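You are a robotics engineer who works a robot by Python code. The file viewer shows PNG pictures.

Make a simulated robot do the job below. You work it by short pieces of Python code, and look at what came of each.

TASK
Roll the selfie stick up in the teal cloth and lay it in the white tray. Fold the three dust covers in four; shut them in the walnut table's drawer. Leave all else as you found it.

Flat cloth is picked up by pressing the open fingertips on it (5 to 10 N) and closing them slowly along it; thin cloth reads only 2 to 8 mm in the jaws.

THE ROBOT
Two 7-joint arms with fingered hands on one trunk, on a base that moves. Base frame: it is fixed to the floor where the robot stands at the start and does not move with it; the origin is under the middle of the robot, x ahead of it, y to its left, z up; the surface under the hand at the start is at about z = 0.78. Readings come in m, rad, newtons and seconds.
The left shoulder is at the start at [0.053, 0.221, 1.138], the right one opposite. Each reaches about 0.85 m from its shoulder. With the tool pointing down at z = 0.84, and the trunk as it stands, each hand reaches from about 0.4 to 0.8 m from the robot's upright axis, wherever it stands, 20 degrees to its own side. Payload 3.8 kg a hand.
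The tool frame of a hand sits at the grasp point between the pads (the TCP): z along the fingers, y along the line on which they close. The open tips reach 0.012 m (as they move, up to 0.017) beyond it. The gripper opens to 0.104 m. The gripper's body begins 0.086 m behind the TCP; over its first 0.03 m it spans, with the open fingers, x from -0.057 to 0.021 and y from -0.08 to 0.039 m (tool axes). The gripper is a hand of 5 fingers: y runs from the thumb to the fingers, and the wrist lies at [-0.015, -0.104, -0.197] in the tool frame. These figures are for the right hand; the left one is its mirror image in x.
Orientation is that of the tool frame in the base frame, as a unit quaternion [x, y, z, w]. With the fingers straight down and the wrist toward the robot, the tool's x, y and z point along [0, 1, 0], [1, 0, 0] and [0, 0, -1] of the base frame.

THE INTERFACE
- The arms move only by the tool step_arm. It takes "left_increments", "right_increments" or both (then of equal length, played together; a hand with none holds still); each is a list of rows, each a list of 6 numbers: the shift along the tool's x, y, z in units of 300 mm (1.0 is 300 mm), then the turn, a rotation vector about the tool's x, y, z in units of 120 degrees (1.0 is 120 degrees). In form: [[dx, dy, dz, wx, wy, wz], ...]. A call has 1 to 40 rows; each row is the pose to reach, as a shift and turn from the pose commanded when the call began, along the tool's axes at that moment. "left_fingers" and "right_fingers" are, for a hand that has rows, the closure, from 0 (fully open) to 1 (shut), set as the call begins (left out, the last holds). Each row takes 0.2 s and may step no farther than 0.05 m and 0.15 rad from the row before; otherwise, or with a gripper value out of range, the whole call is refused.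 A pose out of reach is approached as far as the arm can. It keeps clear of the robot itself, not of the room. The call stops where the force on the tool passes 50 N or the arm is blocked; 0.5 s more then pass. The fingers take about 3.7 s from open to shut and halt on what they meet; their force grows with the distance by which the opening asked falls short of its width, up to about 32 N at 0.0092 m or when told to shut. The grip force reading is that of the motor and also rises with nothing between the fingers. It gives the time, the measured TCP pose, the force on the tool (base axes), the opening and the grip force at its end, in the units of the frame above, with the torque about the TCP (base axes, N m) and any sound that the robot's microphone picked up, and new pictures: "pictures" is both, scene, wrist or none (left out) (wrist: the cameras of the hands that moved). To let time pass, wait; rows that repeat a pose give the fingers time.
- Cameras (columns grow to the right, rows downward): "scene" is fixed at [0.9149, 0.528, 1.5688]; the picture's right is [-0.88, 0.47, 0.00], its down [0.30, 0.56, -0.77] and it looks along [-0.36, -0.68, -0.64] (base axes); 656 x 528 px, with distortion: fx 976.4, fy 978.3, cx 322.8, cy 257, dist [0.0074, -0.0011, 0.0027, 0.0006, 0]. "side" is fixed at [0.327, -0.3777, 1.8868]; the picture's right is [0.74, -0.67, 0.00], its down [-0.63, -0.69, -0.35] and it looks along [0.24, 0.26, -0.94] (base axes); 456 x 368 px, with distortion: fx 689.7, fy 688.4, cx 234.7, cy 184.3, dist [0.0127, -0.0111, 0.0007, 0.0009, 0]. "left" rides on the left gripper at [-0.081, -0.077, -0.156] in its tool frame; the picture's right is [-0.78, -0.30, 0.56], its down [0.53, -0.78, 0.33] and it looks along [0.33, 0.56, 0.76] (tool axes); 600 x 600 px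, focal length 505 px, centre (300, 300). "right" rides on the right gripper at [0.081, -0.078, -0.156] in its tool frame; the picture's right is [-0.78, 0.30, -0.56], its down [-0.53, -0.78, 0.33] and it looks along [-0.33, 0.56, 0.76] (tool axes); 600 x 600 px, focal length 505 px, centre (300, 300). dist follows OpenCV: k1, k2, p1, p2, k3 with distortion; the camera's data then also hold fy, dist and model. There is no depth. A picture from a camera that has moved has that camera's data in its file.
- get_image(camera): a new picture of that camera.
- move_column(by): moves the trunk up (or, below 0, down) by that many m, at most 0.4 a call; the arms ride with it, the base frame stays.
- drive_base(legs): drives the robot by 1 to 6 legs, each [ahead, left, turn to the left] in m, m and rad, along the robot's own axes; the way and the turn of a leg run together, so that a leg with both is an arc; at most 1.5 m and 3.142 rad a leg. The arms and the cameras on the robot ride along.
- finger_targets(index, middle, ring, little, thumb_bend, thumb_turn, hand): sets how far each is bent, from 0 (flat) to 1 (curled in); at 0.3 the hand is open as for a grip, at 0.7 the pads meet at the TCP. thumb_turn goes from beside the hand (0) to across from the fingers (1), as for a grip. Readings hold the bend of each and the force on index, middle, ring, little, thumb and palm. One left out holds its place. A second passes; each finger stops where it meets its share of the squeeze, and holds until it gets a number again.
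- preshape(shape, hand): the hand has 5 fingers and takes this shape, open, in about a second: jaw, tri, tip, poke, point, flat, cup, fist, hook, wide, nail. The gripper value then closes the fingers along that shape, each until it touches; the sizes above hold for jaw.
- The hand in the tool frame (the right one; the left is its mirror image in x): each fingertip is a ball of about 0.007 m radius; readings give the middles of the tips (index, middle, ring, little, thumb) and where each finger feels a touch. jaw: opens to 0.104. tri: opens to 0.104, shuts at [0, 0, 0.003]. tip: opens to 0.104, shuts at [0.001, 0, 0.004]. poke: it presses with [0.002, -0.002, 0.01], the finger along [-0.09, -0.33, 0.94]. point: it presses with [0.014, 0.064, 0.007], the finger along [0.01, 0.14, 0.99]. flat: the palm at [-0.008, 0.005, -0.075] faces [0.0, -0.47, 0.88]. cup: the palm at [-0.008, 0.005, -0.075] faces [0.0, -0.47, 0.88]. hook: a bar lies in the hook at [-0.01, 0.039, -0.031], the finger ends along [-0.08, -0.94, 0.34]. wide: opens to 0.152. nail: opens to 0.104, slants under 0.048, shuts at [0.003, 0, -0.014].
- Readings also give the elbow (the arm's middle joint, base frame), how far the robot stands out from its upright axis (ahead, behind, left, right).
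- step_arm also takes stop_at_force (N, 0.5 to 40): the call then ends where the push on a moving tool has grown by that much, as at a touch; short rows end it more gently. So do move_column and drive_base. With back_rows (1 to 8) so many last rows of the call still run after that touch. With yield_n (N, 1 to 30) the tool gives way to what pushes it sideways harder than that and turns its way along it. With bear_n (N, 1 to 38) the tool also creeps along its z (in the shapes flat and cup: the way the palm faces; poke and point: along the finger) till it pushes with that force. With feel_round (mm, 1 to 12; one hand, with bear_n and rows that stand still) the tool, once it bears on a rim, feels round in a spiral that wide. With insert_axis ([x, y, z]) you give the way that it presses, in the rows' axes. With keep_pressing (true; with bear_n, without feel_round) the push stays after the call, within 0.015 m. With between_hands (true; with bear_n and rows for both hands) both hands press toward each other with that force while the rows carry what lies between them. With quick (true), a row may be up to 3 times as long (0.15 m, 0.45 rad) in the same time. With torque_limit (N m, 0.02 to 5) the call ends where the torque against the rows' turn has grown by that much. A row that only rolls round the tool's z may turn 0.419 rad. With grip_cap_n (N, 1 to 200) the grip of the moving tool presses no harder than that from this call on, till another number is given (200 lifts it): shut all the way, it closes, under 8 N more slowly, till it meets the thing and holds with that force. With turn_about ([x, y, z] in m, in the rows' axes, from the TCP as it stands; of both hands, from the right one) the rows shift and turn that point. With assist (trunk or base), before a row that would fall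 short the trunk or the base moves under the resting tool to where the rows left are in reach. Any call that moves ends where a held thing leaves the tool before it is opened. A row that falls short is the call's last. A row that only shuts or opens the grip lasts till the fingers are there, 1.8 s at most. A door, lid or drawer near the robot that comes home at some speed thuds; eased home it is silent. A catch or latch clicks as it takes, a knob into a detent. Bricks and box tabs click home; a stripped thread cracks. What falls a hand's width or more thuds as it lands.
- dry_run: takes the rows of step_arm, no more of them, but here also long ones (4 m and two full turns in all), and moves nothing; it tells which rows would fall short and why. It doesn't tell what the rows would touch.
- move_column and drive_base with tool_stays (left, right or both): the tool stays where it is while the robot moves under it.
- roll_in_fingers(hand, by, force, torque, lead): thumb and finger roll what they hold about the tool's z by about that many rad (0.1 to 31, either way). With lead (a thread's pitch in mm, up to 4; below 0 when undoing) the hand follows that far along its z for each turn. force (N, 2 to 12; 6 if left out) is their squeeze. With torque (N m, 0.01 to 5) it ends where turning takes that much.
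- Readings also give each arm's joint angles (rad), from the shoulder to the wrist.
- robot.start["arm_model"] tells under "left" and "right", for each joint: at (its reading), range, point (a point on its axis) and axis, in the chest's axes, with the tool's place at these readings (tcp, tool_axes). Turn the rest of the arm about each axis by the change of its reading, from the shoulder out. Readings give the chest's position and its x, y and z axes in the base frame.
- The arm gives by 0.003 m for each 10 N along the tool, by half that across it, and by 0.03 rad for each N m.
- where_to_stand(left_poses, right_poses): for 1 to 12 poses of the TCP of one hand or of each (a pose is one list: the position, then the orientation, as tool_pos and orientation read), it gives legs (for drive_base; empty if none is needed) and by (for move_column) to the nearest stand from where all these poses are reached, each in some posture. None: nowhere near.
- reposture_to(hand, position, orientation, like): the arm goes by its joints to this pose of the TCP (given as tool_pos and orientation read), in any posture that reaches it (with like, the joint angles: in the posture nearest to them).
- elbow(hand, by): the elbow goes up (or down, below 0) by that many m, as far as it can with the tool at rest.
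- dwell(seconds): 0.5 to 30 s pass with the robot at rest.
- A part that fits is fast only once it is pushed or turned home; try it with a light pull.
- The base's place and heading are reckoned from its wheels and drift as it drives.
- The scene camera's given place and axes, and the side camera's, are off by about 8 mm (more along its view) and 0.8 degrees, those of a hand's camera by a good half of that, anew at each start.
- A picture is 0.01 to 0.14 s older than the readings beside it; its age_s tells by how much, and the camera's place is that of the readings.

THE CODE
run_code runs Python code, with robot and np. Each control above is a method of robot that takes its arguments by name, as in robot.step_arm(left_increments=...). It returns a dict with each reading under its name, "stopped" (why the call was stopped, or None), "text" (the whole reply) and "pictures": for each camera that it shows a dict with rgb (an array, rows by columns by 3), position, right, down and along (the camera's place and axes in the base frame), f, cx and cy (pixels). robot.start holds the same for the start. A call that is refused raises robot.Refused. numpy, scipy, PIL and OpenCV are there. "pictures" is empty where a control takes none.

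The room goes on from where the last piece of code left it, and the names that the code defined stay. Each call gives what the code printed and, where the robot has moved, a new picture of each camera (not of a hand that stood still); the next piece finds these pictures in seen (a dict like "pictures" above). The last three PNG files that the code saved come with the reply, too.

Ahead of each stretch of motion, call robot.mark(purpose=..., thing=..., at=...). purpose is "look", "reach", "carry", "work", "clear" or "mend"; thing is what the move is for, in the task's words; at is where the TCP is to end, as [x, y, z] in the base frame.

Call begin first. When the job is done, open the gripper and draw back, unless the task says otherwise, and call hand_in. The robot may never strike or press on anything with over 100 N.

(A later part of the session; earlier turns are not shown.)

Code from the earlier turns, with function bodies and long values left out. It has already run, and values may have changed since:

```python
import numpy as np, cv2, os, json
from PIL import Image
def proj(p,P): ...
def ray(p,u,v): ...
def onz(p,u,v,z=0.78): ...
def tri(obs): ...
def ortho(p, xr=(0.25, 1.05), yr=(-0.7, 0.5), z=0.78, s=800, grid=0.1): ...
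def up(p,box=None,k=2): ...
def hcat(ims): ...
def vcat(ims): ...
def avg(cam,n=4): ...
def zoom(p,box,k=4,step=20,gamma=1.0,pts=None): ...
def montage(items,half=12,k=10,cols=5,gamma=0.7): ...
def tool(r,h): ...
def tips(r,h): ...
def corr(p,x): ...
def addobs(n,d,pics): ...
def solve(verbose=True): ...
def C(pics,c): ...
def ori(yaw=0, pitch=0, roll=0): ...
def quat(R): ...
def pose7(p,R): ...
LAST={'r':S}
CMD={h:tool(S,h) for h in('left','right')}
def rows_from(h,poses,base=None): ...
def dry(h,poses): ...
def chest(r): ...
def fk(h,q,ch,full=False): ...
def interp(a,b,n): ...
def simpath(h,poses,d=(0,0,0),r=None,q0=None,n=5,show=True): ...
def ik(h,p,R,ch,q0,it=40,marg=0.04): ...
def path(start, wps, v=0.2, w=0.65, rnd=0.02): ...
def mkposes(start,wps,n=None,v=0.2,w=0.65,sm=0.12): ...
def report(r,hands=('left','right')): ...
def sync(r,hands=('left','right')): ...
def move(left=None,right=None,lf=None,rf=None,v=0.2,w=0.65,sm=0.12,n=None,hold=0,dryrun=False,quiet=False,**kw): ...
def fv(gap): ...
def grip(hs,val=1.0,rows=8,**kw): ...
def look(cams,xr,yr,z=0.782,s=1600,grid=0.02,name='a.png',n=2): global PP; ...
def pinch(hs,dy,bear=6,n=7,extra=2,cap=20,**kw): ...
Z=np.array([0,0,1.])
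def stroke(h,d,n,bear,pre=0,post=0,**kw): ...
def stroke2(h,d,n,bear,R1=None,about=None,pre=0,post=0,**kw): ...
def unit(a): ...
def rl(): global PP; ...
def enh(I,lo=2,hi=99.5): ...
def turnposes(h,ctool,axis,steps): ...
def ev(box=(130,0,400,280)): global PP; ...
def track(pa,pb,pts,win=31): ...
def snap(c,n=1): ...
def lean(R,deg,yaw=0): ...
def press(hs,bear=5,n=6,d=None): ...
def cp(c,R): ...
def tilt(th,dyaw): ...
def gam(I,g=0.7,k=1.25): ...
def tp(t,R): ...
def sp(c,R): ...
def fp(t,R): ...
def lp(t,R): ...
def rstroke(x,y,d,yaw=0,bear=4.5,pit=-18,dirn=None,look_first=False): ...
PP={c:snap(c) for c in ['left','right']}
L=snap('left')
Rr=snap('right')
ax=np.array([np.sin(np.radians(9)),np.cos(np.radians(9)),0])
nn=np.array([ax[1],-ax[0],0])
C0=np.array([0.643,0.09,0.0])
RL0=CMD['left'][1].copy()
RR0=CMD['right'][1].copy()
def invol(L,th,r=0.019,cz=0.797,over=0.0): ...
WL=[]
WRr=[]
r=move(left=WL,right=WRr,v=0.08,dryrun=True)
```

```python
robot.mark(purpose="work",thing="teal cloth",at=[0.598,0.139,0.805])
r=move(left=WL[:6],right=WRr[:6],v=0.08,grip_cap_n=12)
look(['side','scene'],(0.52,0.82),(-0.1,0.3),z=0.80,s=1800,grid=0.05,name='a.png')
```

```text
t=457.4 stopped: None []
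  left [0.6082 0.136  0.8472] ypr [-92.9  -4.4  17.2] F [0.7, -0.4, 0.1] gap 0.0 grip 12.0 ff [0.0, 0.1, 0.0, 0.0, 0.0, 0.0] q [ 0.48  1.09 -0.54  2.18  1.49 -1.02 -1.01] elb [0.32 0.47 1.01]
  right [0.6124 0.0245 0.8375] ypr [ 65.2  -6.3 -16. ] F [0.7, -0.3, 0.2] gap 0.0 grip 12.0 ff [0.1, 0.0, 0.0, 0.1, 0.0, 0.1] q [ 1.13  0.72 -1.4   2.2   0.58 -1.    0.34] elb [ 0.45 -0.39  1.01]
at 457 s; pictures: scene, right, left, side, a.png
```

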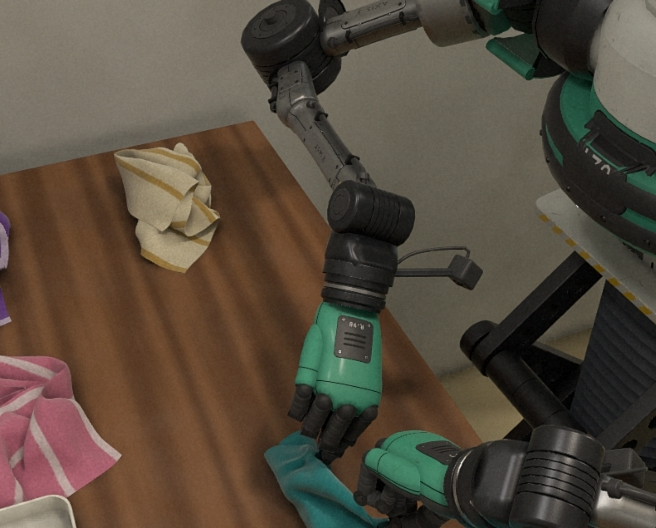

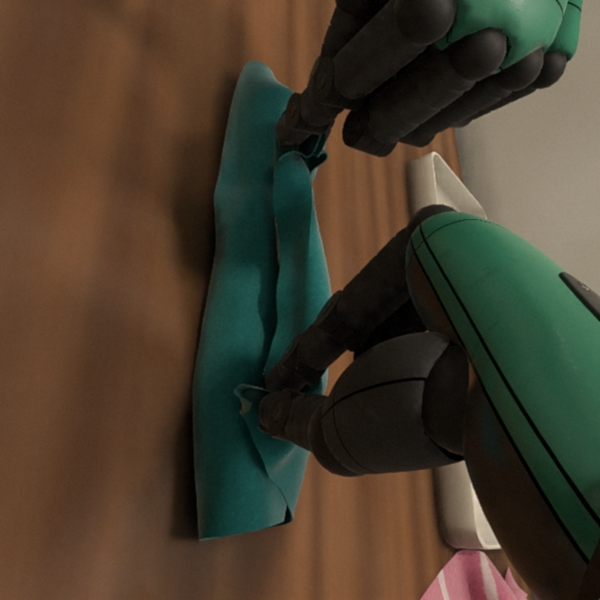

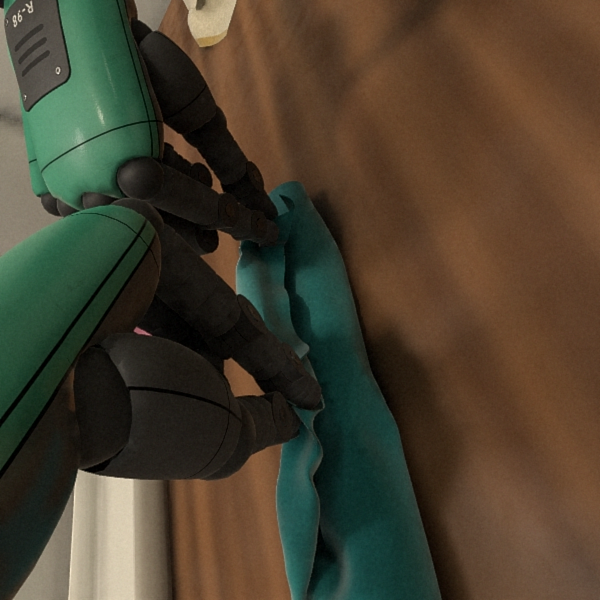

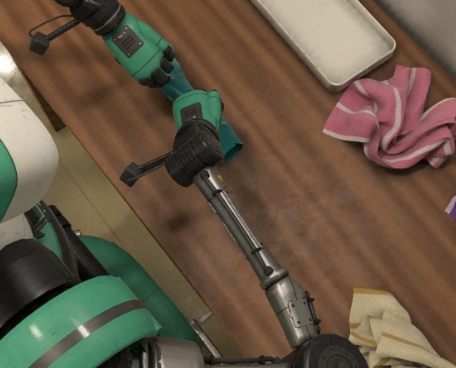

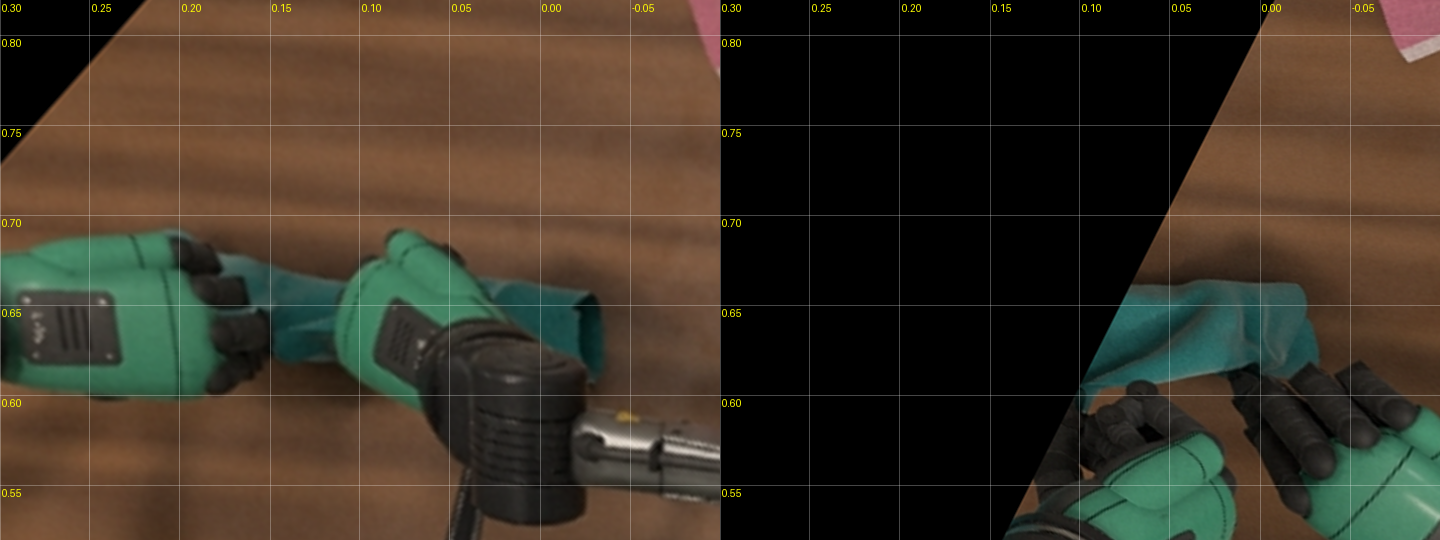

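```python
WL2=[(np.array([0.595,0.138,0.822]),WL[6][1]),(np.array([0.593,0.139,0.797]),lean(RL0,-25,-9))]
WR2=[(np.array([0.602,0.025,0.824]),WRr[6][1]),(np.array([0.598,0.026,0.808]),lean(RR0,-25,-9))]
r=move(left=WL2,right=WR2,v=0.06)
look(['side','scene'],(0.52,0.82),(-0.1,0.3),z=0.80,s=1800,grid=0.05,name='a.png')
```

```text
t=459.1 stopped: None []
  left [0.5932 0.1397 0.7965] ypr [-93.7  -4.9  25.1] F [0.8, -0.5, 1.2] gap 0.0 grip 11.9 ff [0.0, 0.1, 0.1, 0.0, 0.0, 0.0] q [ 0.25  1.17 -0.55  2.23  1.38 -0.72 -1.14] elb [0.29 0.48 1.01]
  right [0.5988 0.0265 0.806 ] ypr [ 66.3  -8.7 -24.3] F [0.7, 0.3, 0.2] gap 0.0 grip 11.8 ff [0.0, 0.0, 0.0, 0.0, 0.0, 0.1] q [ 1.    0.72 -1.47  2.24  0.22 -0.99  0.41] elb [ 0.43 -0.39  0.98]
at 459 s; pictures: scene, right, left, side, a.png
```

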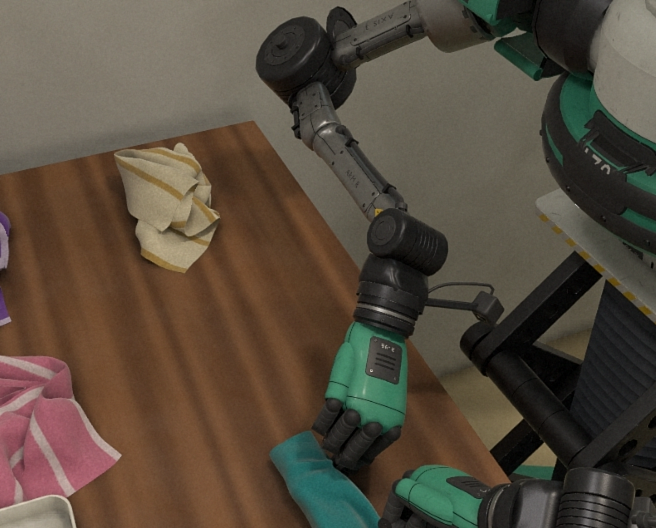

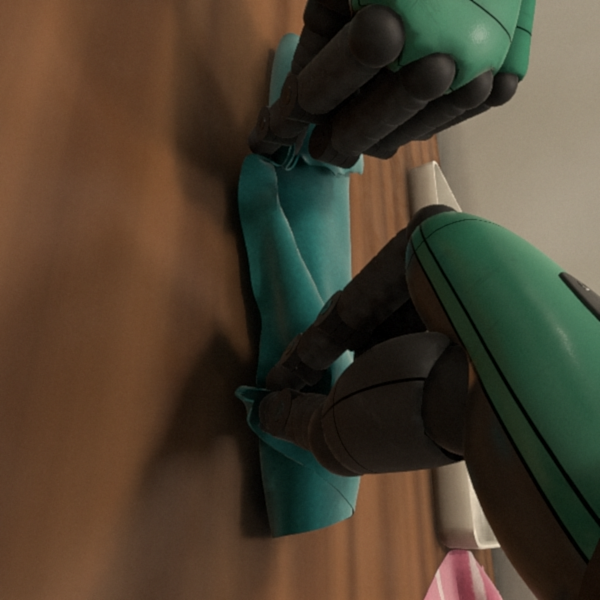

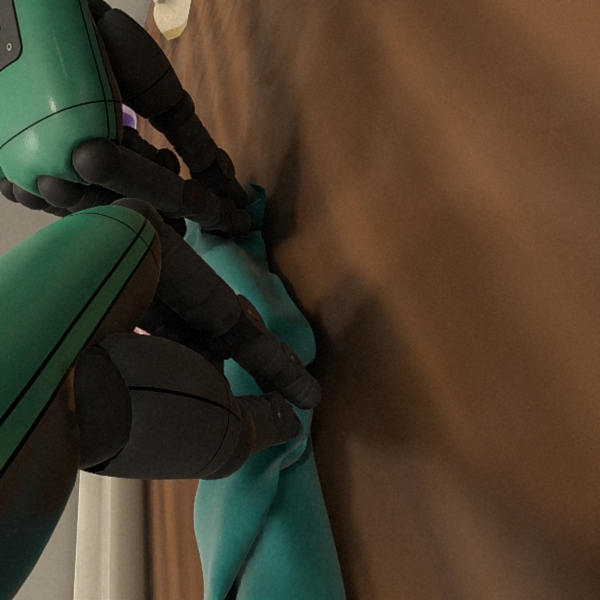

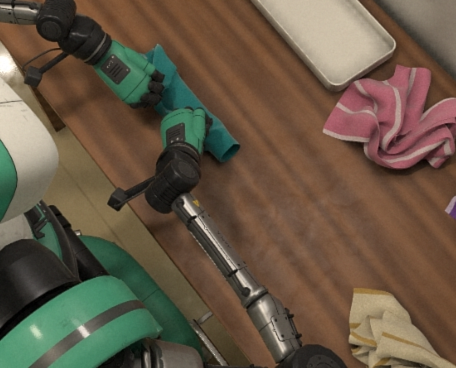

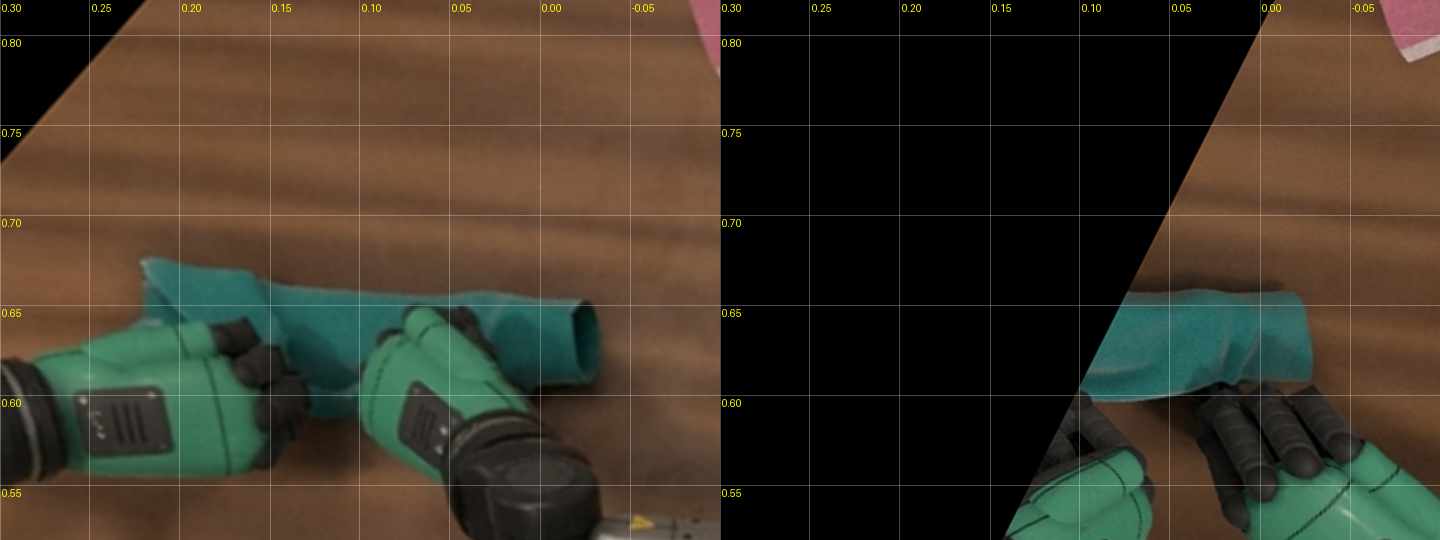

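```python
robot.mark(purpose="clear",thing="teal cloth",at=[0.58,0.17,0.87])
r=grip(['left','right'],fv(0.024),rows=4)
pl,Rl=CMD['left'];pr,Rr_=CMD['right']
r=move(left=[(pl+np.array([-0.012,0.002,0.008]),Rl,0.05),(np.array([0.59,0.17,0.87]),lean(ori(-75),-15,-9))],
       right=[(pr+np.array([-0.012,-0.002,0.006]),Rr_,0.05),(np.array([0.58,-0.06,0.87]),lean(ori(55),-12,-9))],v=0.15)
look(['side','scene'],(0.52,0.82),(-0.1,0.3),z=0.80,s=1800,grid=0.05,name='a.png')
```

```text
t=461.2 stopped: None []
  left [0.5931 0.1399 0.7965] ypr [-93.6  -4.8  25.2] F [0.5, -0.1, 0.1] gap 0.0157 grip 2.4 ff [0.0, 0.1, 0.1, 0.1, 0.1, 0.1] q [ 0.25  1.17 -0.55  2.23  1.38 -0.72 -1.14] elb [0.29 0.48 1.01]
  right [0.5987 0.0264 0.8059] ypr [ 66.3  -8.7 -24.3] F [0.7, 0.1, 0.2] gap 0.0235 grip 0.1 ff [0.0, 0.1, 0.0, 0.0, 0.1, 0.0] q [ 1.    0.72 -1.47  2.24  0.22 -0.99  0.41] elb [ 0.43 -0.39  0.98]
t=463.3 stopped: None []
  left [0.5906 0.1705 0.8696] ypr [-76.   -6.3  13.4] F [0.2, -0.4, 0.4] gap 0.0223 grip 0.2 ff [0.0, 0.1, 0.1, 0.1, 0.0, 0.1] q [ 0.27  1.38 -0.37  2.34  1.5  -0.77 -0.68] elb [0.29 0.5  1.08]
  right [ 0.5799 -0.0596  0.8677] ypr [ 55.4  -5.5 -10.6] F [0.7, 0.1, 0.1] gap 0.0235 grip 0.0 ff [0.0, 0.1, 0.0, 0.1, 0.1, 0.1] q [ 1.12  1.05 -1.31  2.45  0.71 -1.    0.45] elb [ 0.39 -0.46  1.05]
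at 463 s; pictures: scene, right, left, side, a.png
```

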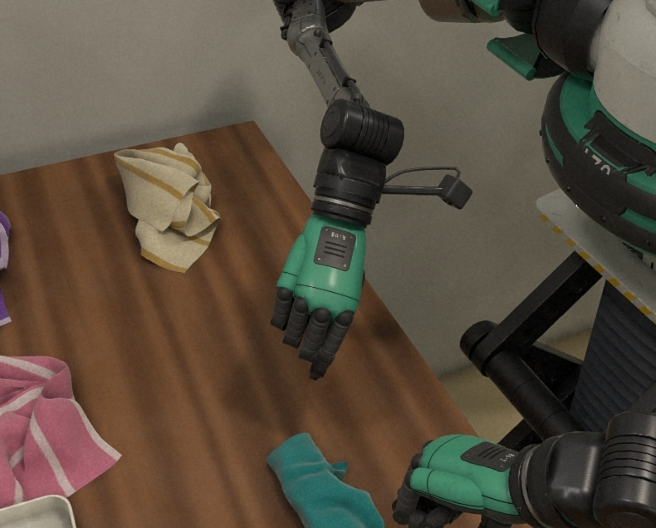

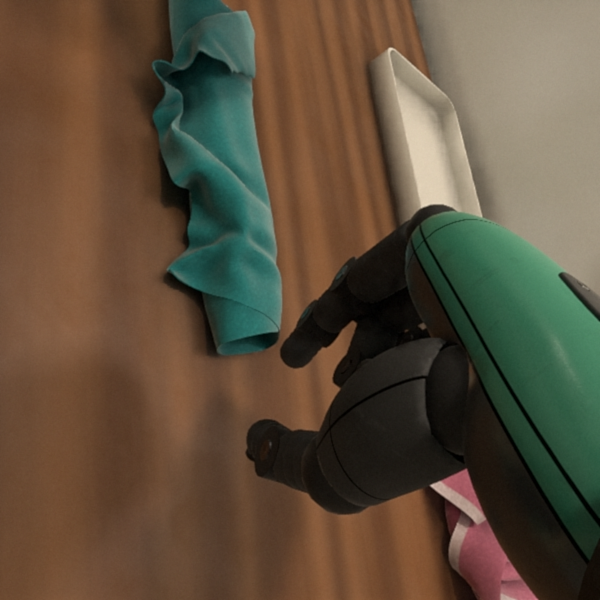

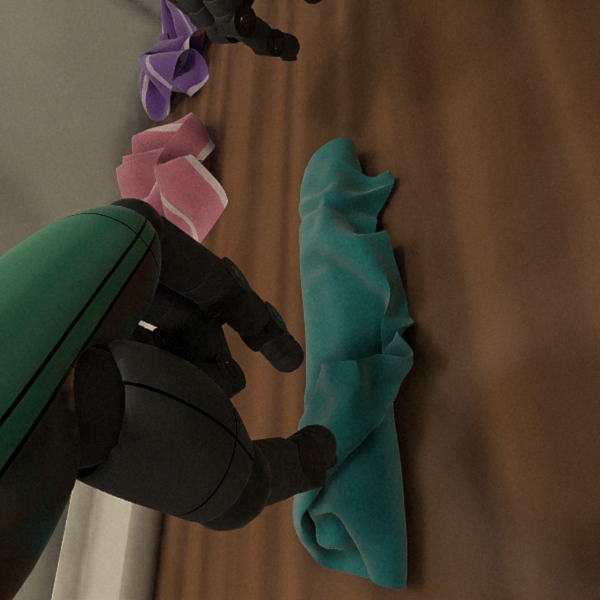

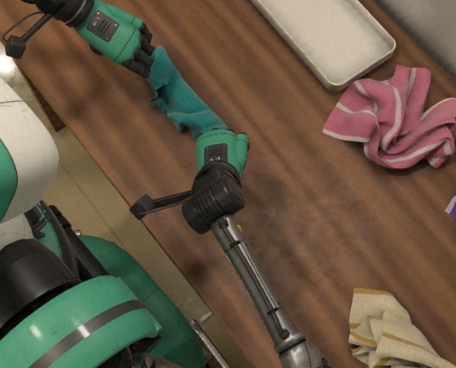

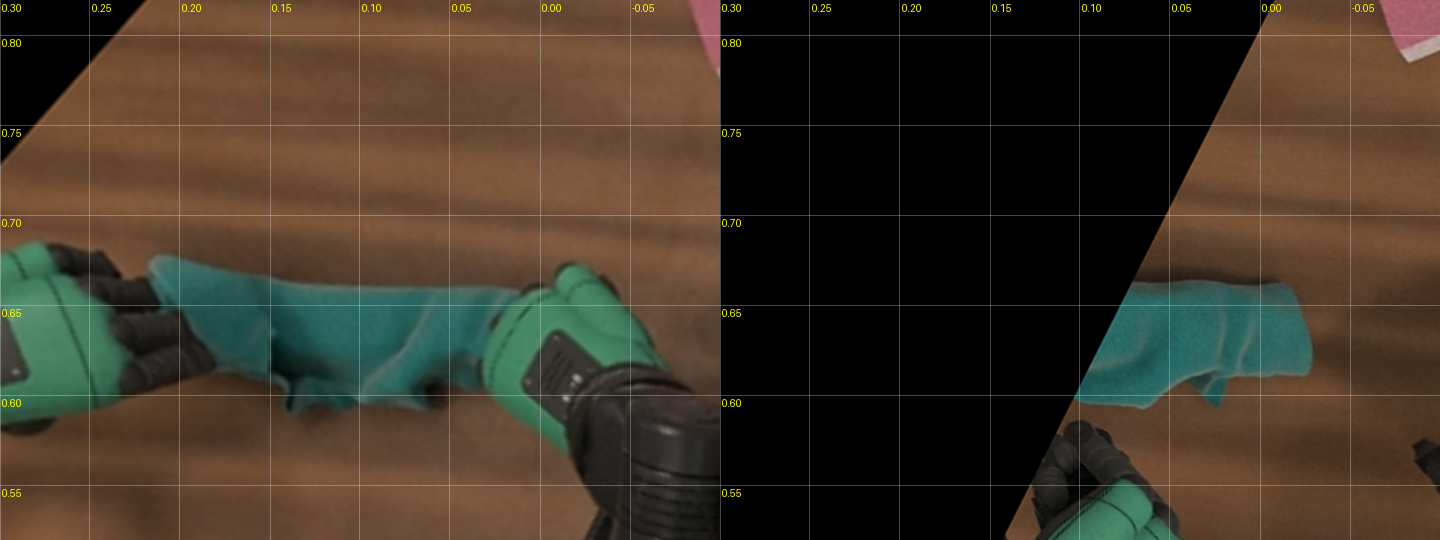

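```python
look(['side','left','right','scene'],(0.56,0.72),(-0.08,0.28),z=0.797,s=2200,grid=0.02,name='a.png')
```

```text
at 463 s; pictures: a.png
```

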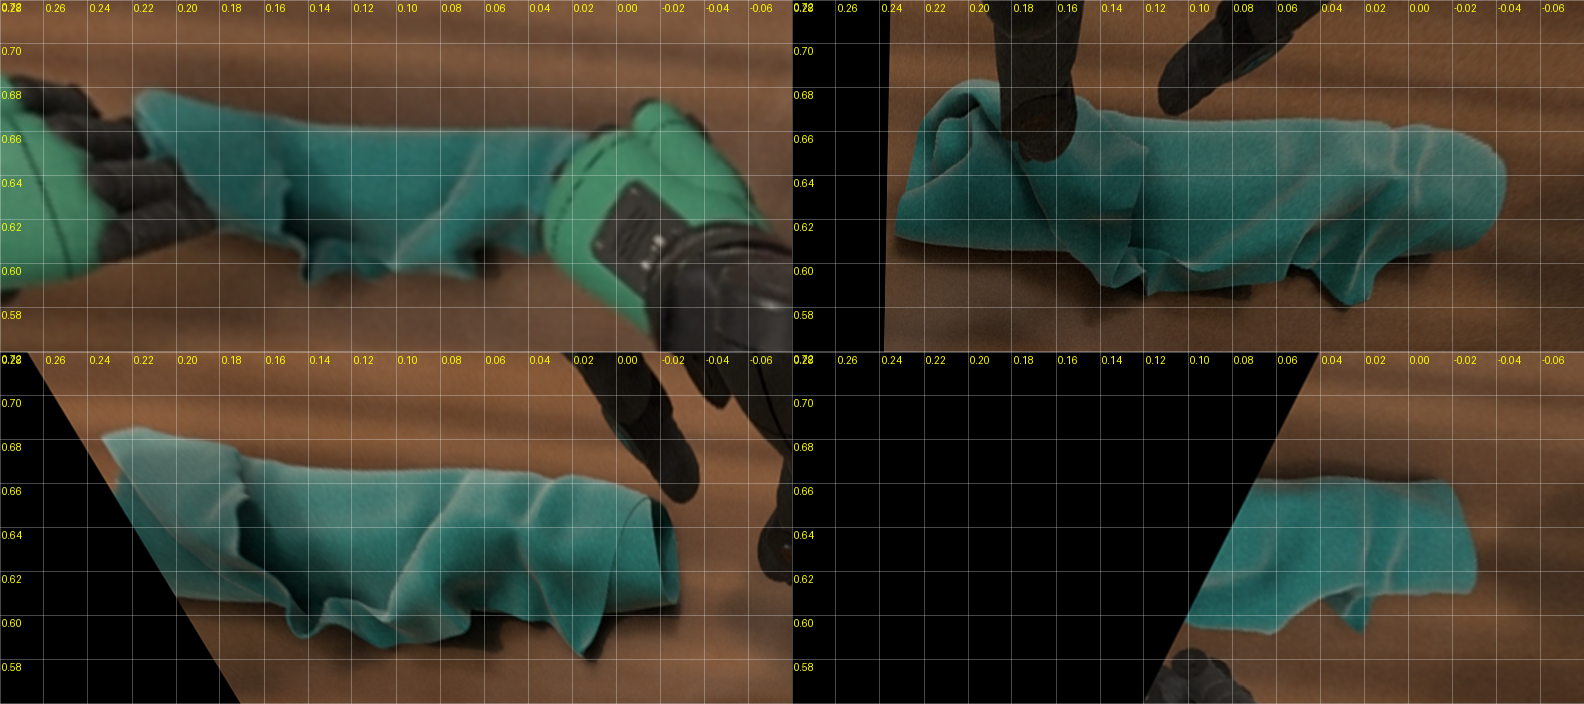

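```python
G=np.array([0.640,0.091,0.795]); RG=ori(-5,5)
WLg=[(G+np.array([0,0,0.055]),RG)]
WRg=[(np.array([0.68,-0.24,0.93]),ori(5,-5))]
r=move(left=WLg,right=WRg,dryrun=True)
if 'every row is in reach' in r['text']:
    robot.mark(purpose="reach",thing="selfie stick rolled in the teal cloth",at=list(G))
    r=robot.preshape(shape='jaw',hand='left'); print(r['stopped'])
    r=move(left=WLg,right=WRg,lf=fv(0.052),v=0.2,w=0.7)
    look(['side','left'],(0.56,0.72),(-0.08,0.28),z=0.797,s=2200,grid=0.02,name='a.png')
    print(tips(r,'left'))
```

```text
12 rows; every row is in reach
left 
None
t=467.0 stopped: None []
  left [0.6402 0.0916 0.8498] ypr [-5.3  5.4 -0.2] F [0.2, -0.1, 0.5] gap 0.0519 grip 0.1 ff [0.0, 0.0, 0.1, 0.0, 0.0, 0.0] q [ 0.63  0.58 -0.71  2.2   0.41 -1.7   0.82] elb [0.39 0.36 0.92]
  right [ 0.6795 -0.2404  0.928 ] ypr [ 4.8 -5.2  0.1] F [0.4, 0.0, 0.0] gap 0.0235 grip 0.1 ff [0.0, 0.0, 0.0, 0.1, 0.0, 0.0] q [ 1.15  1.35 -1.04  2.28  0.9  -1.13  0.92] elb [ 0.33 -0.5   1.1 ]
[[0.6728 0.0825 0.8426]
 [0.6736 0.0991 0.8425]
 [0.6765 0.1149 0.8464]
 [0.6805 0.1298 0.8573]
 [0.6064 0.0943 0.8499]]
at 467 s; pictures: scene, right, left, side, a.png
```

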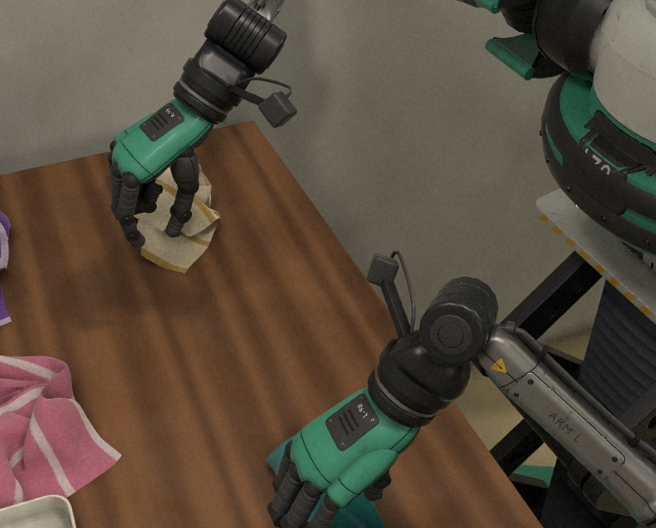

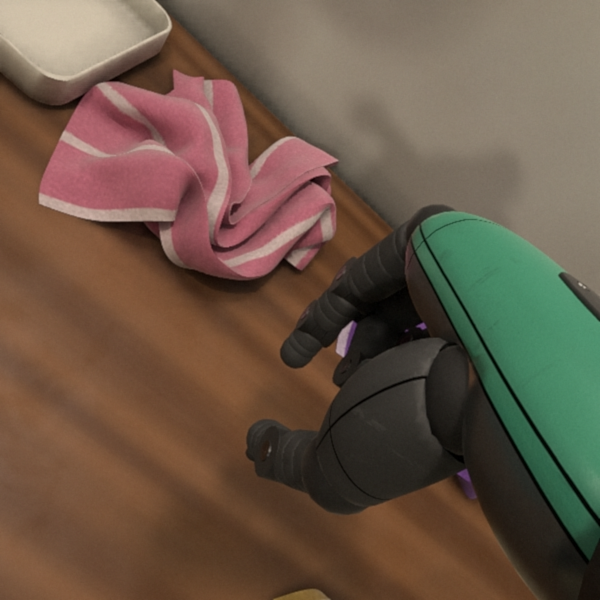

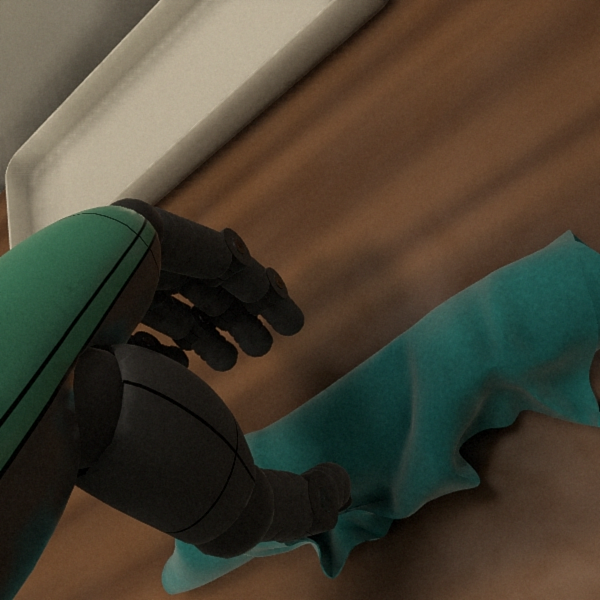

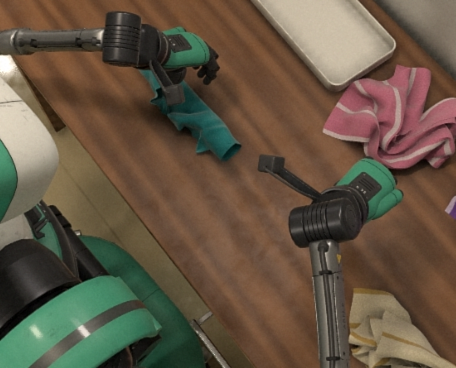

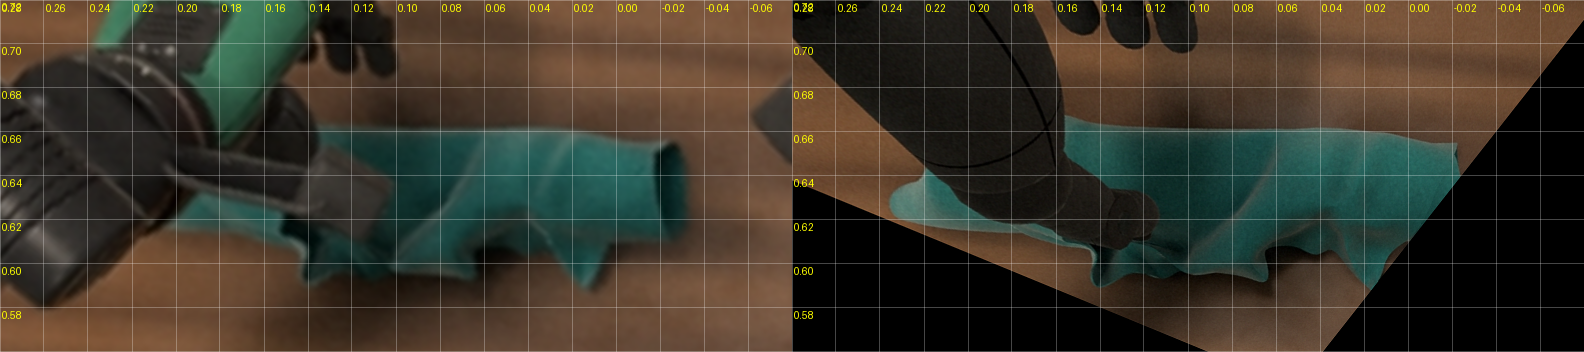

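```python
G=np.array([0.641,0.091,0.7925]); RG=ori(-5,2)
r=move(left=[(G+np.array([0,0,0.018]),RG)],v=0.12,quiet=True)
r=move(left=[(G,RG)],v=0.05,stop_at_force=5)
r=grip(['left'],1.0,rows=8,grip_cap_n=18)
print(tips(r,'left'))
```

```text
t=469.3 stopped: None []
  left [0.6406 0.0914 0.7921] ypr [-5.3  2.3 -0.2] F [0.0, -0.3, 0.7] gap 0.0522 grip 0.0 ff [0.0, 0.0, 0.0, 0.1, 0.0, 0.1] q [ 0.51  0.62 -0.78  2.16  0.26 -1.5   0.85] elb [0.36 0.37 0.91]
t=473.8 stopped: None []
  left [0.6405 0.0911 0.7936] ypr [-5.4  2.2 -0.2] F [0.6, -1.4, 4.8] gap 0.0067 grip 18.0 ff [0.6, 0.8, 0.0, 0.1, 0.7, 0.1] q [ 0.51  0.62 -0.77  2.16  0.27 -1.5   0.85] elb [0.36 0.37 0.91]
[[0.6513 0.0883 0.7871]
 [0.6506 0.1025 0.788 ]
 [0.6491 0.1171 0.7925]
 [0.6473 0.1335 0.8052]
 [0.6071 0.0913 0.7913]]
at 474 s; pictures: scene, left, side
```

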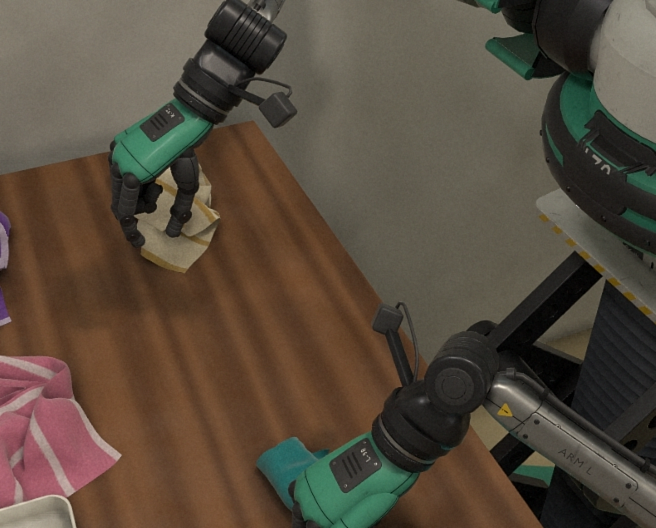

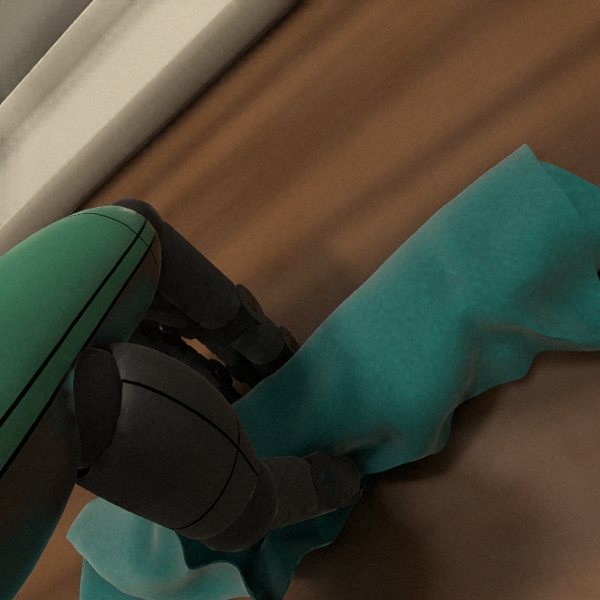

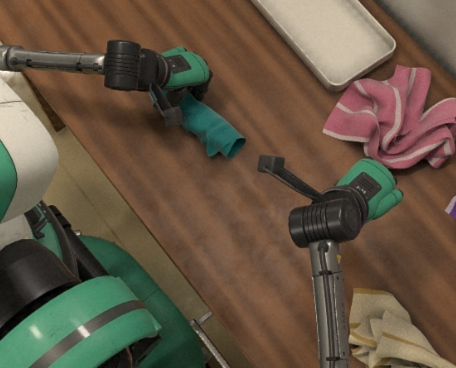

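```python
robot.mark(purpose="carry",thing="selfie stick rolled in the teal cloth",at=[0.935,0.125,0.805])
r=move(left=[(np.array([0.648,0.091,0.83]),RG,0.06),(np.array([0.70,0.10,0.88]),ori(-8,-4))],v=0.12)
print(tips(r,'left'))
look(['side','left'],(0.60,0.78),(-0.08,0.28),z=0.88,s=2200,grid=0.02,name='a.png')
```

```text
t=477.0 stopped: None []
  left [0.7003 0.1005 0.8793] ypr [-7.9 -3.4 -0.3] F [0.3, -0.3, -0.8] gap 0.002 grip 17.8 ff [1.4, 0.5, 0.0, 0.0, 1.2, 0.0] q [ 0.7   0.6  -0.68  2.13  0.4  -1.54  0.73] elb [0.4  0.37 0.93]
[[0.7066 0.0868 0.8741]
 [0.7086 0.1135 0.8733]
 [0.7094 0.1276 0.8798]
 [0.7079 0.1427 0.891 ]
 [0.6644 0.1016 0.8738]]
at 477 s; pictures: scene, left, side, a.png
```

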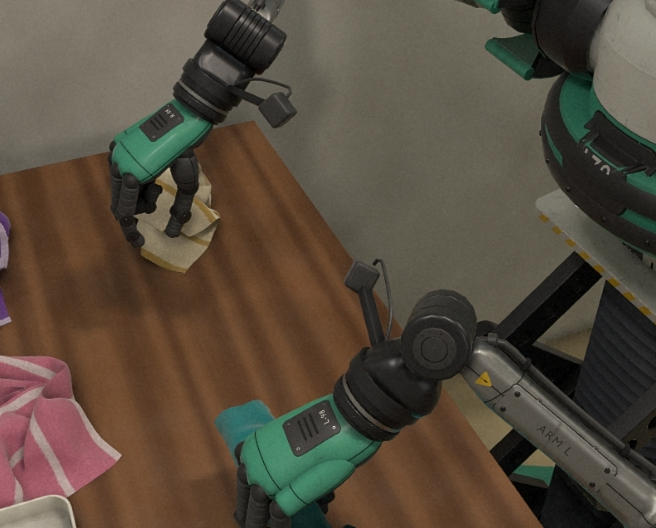

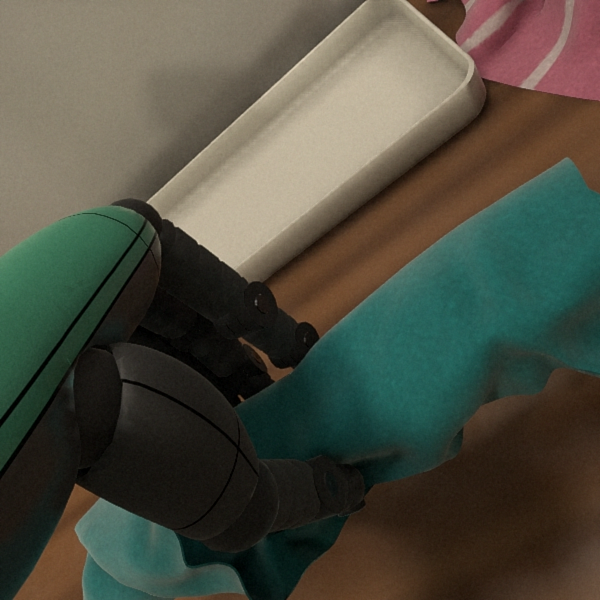

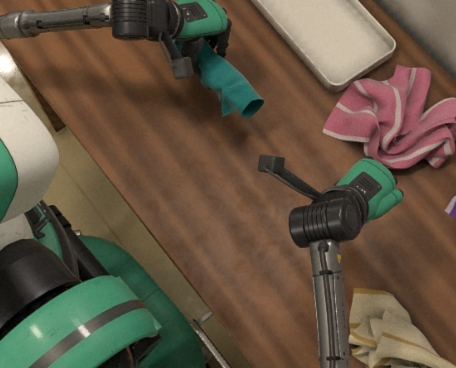

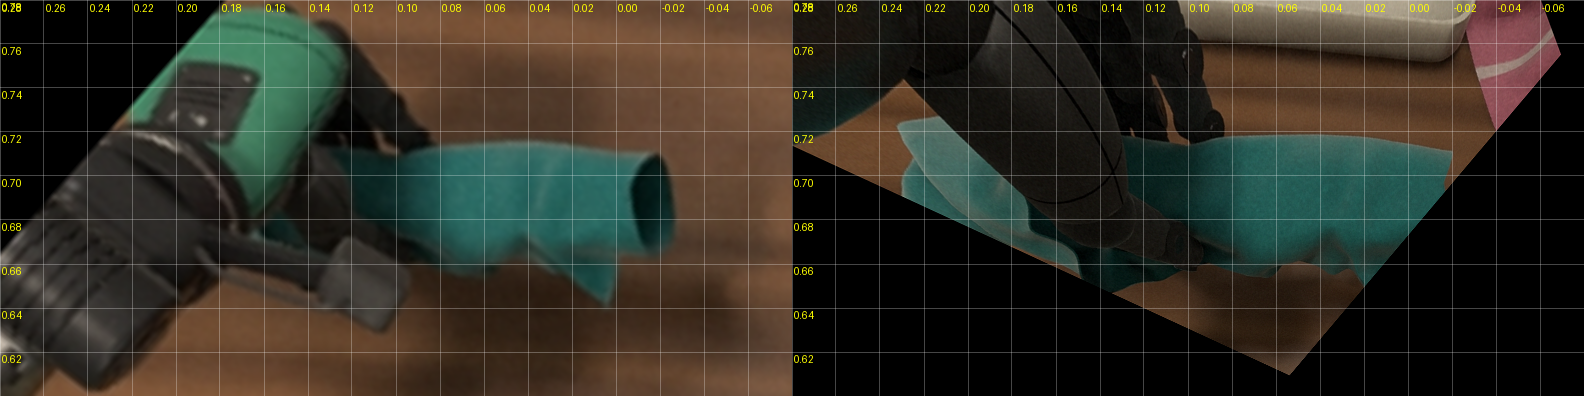

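```python
RT=ori(-8,-22)
W=[(np.array([0.86,0.115,0.888]),ori(-8,-15)),(np.array([0.945,0.122,0.87]),RT),(np.array([0.947,0.122,0.842]),RT,0.08)]
r=move(left=W,dryrun=True)
if 'every row is in reach' in r['text']:
    r=move(left=W,v=0.16)
    print(tips(r,'left'))
    look(['side','left'],(0.82,1.04),(-0.08,0.33),z=0.82,s=1900,grid=0.02,name='a.png')
```

```text
10 rows; every row is in reach
left 
t=479.8 stopped: None []
  left [0.9476 0.121  0.8393] ypr [ -8.1 -21.6  -0.3] F [0.3, -0.3, -0.9] gap 0.002 grip 17.6 ff [1.2, 0.4, 0.1, 0.0, 1.3, 0.1] q [ 1.    0.3  -0.71  1.13  0.3  -0.74  0.48] elb [0.48 0.29 0.97]
[[0.955  0.1071 0.8369]
 [0.9575 0.1338 0.8356]
 [0.9564 0.1481 0.8415]
 [0.9516 0.1637 0.851 ]
 [0.9151 0.1217 0.8229]]
at 480 s; pictures: scene, left, side, a.png
```

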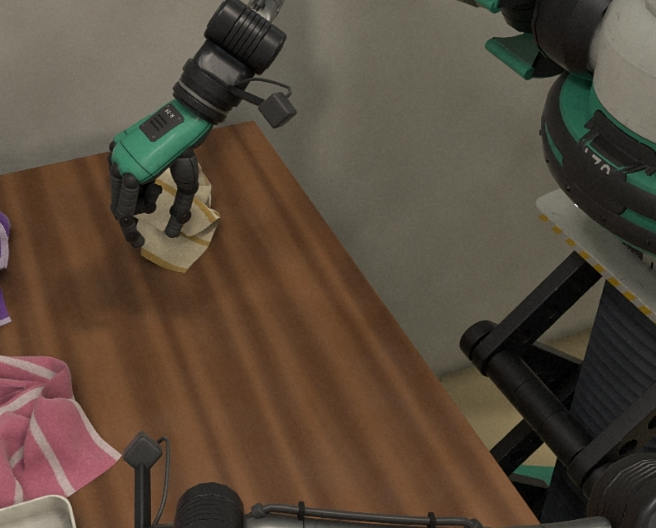

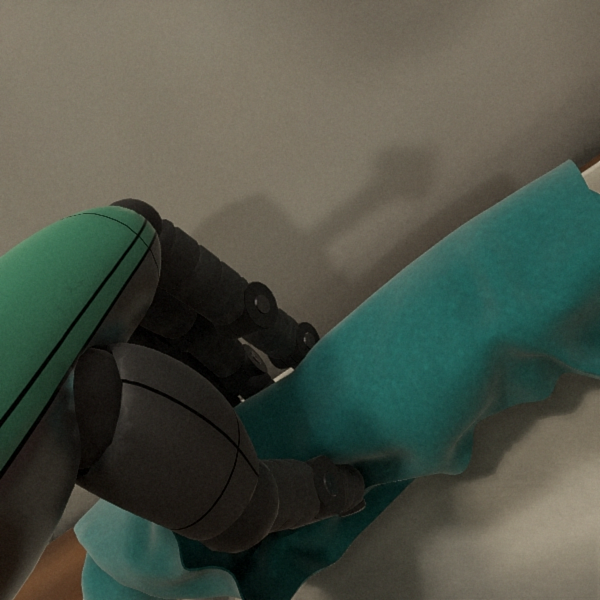

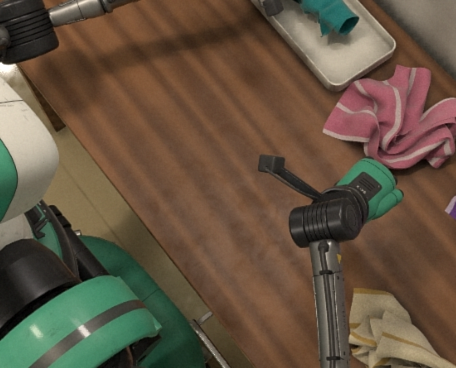

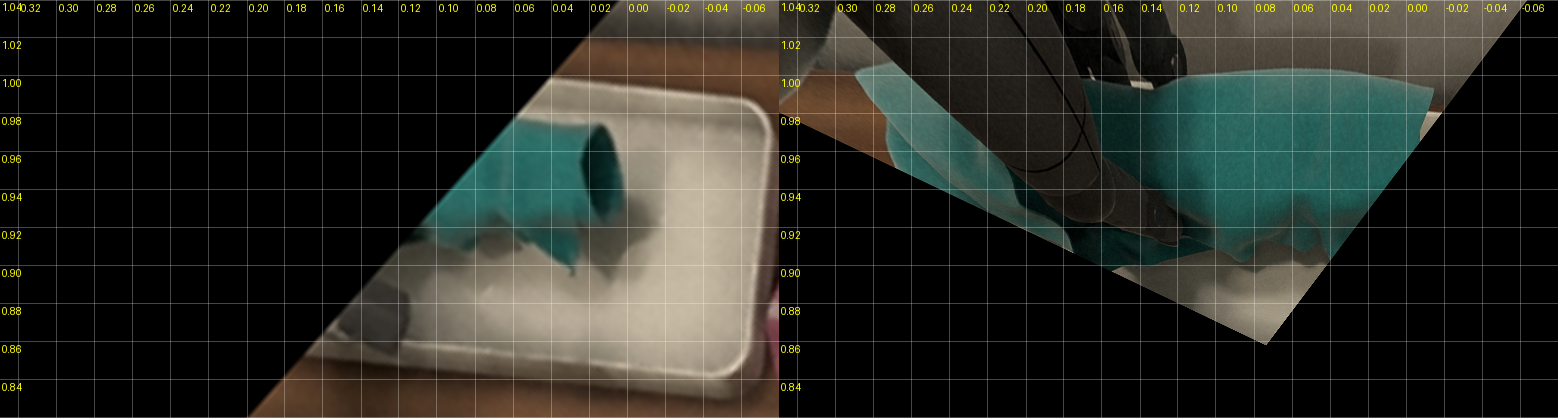

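```python
r=move(left=[(np.array([0.946,0.120,0.822]),RT),(np.array([0.938,0.119,0.796]),RT)],v=0.04,stop_at_force=2.5)
print(tips(r,'left'))
look(['side','left'],(0.82,1.04),(-0.08,0.33),z=0.80,s=1900,grid=0.02,name='a.png')
```

```text
t=482.1 stopped: stopped in row 7 (left hand): the force on the tool changed by as much as was asked; the commanded pose now lies on the row's line, as far along as the tool got []
  left [0.9423 0.119  0.8069] ypr [ -8.1 -21.6  -0.1] F [0.3, -0.2, 0.0] gap 0.0017 grip 17.5 ff [1.3, 0.5, 0.0, 0.0, 1.4, 0.1] q [ 0.95  0.28 -0.71  1.09  0.25 -0.67  0.5 ] elb [0.47 0.28 0.96]
[[0.9498 0.1051 0.8045]
 [0.9522 0.1318 0.8033]
 [0.951  0.1461 0.8092]
 [0.946  0.1616 0.8188]
 [0.9098 0.1197 0.7905]]
at 482 s; pictures: scene, left, side, a.png
```

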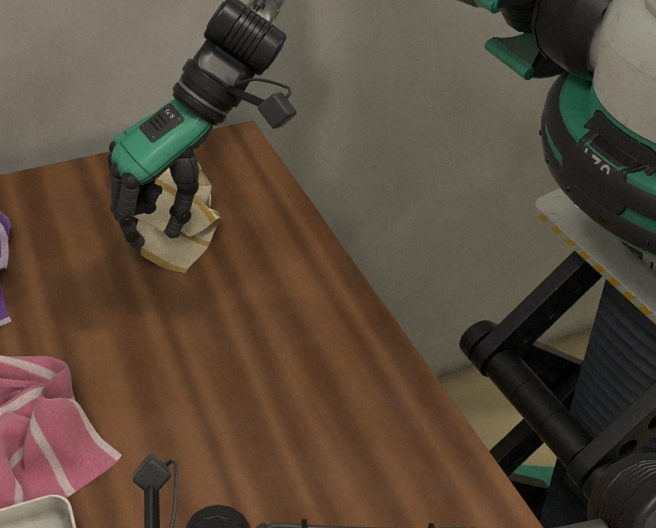

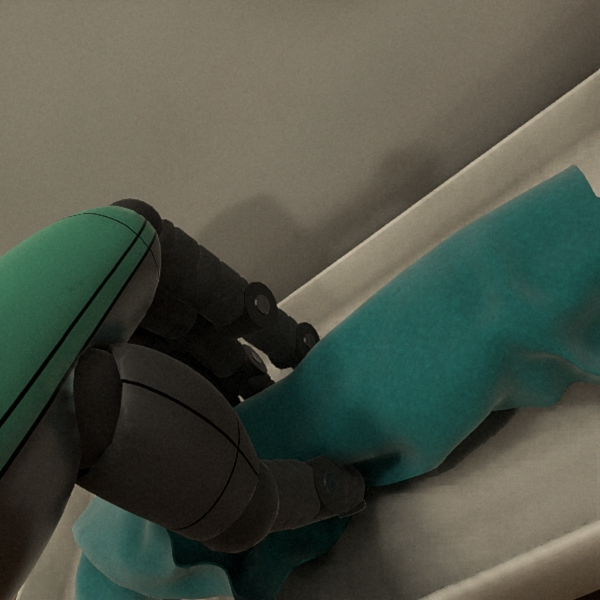

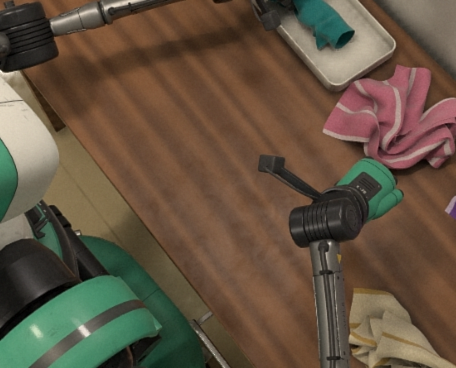

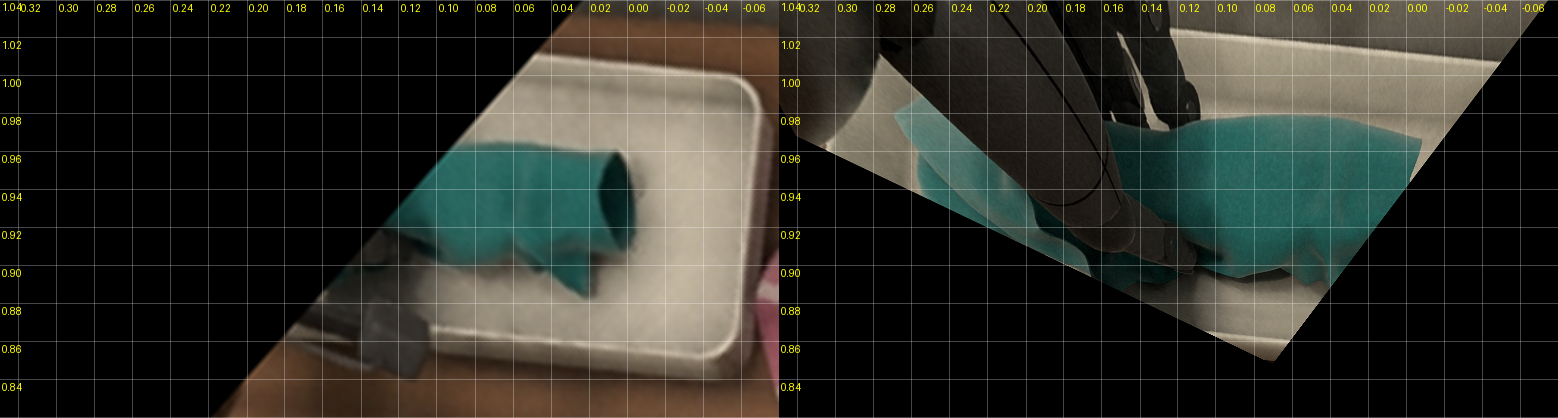

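```python
print(CMD['left'][0], LAST['r']['clock'])
robot.mark(purpose="clear",thing="selfie stick rolled in the teal cloth",at=[0.90,0.12,0.90])
p,Rl=CMD['left']
r=move(left=[(p+np.array([0,0,0.002]),Rl)],lf=fv(0.064),n=3,hold=7,grip_cap_n=18)
print(tips(r,'left'))
look(['side','left'],(0.82,1.04),(-0.08,0.33),z=0.80,s=1900,grid=0.02,name='a.png')
```

```text
[0.9423 0.119  0.8069] 482.1
t=485.1 stopped: None []
  left [0.9427 0.1188 0.8085] ypr [ -8.  -21.8  -0.3] F [0.3, -0.3, 0.3] gap 0.0621 grip 0.1 ff [0.1, 0.0, 0.0, 0.0, 0.0, 0.0] q [ 0.96  0.28 -0.71  1.09  0.25 -0.67  0.5 ] elb [0.47 0.28 0.96]
[[0.9788 0.108  0.819 ]
 [0.9818 0.1248 0.8196]
 [0.9834 0.1416 0.8224]
 [0.9818 0.1558 0.8339]
 [0.9073 0.124  0.7914]]
at 485 s; pictures: scene, left, side, a.png
```

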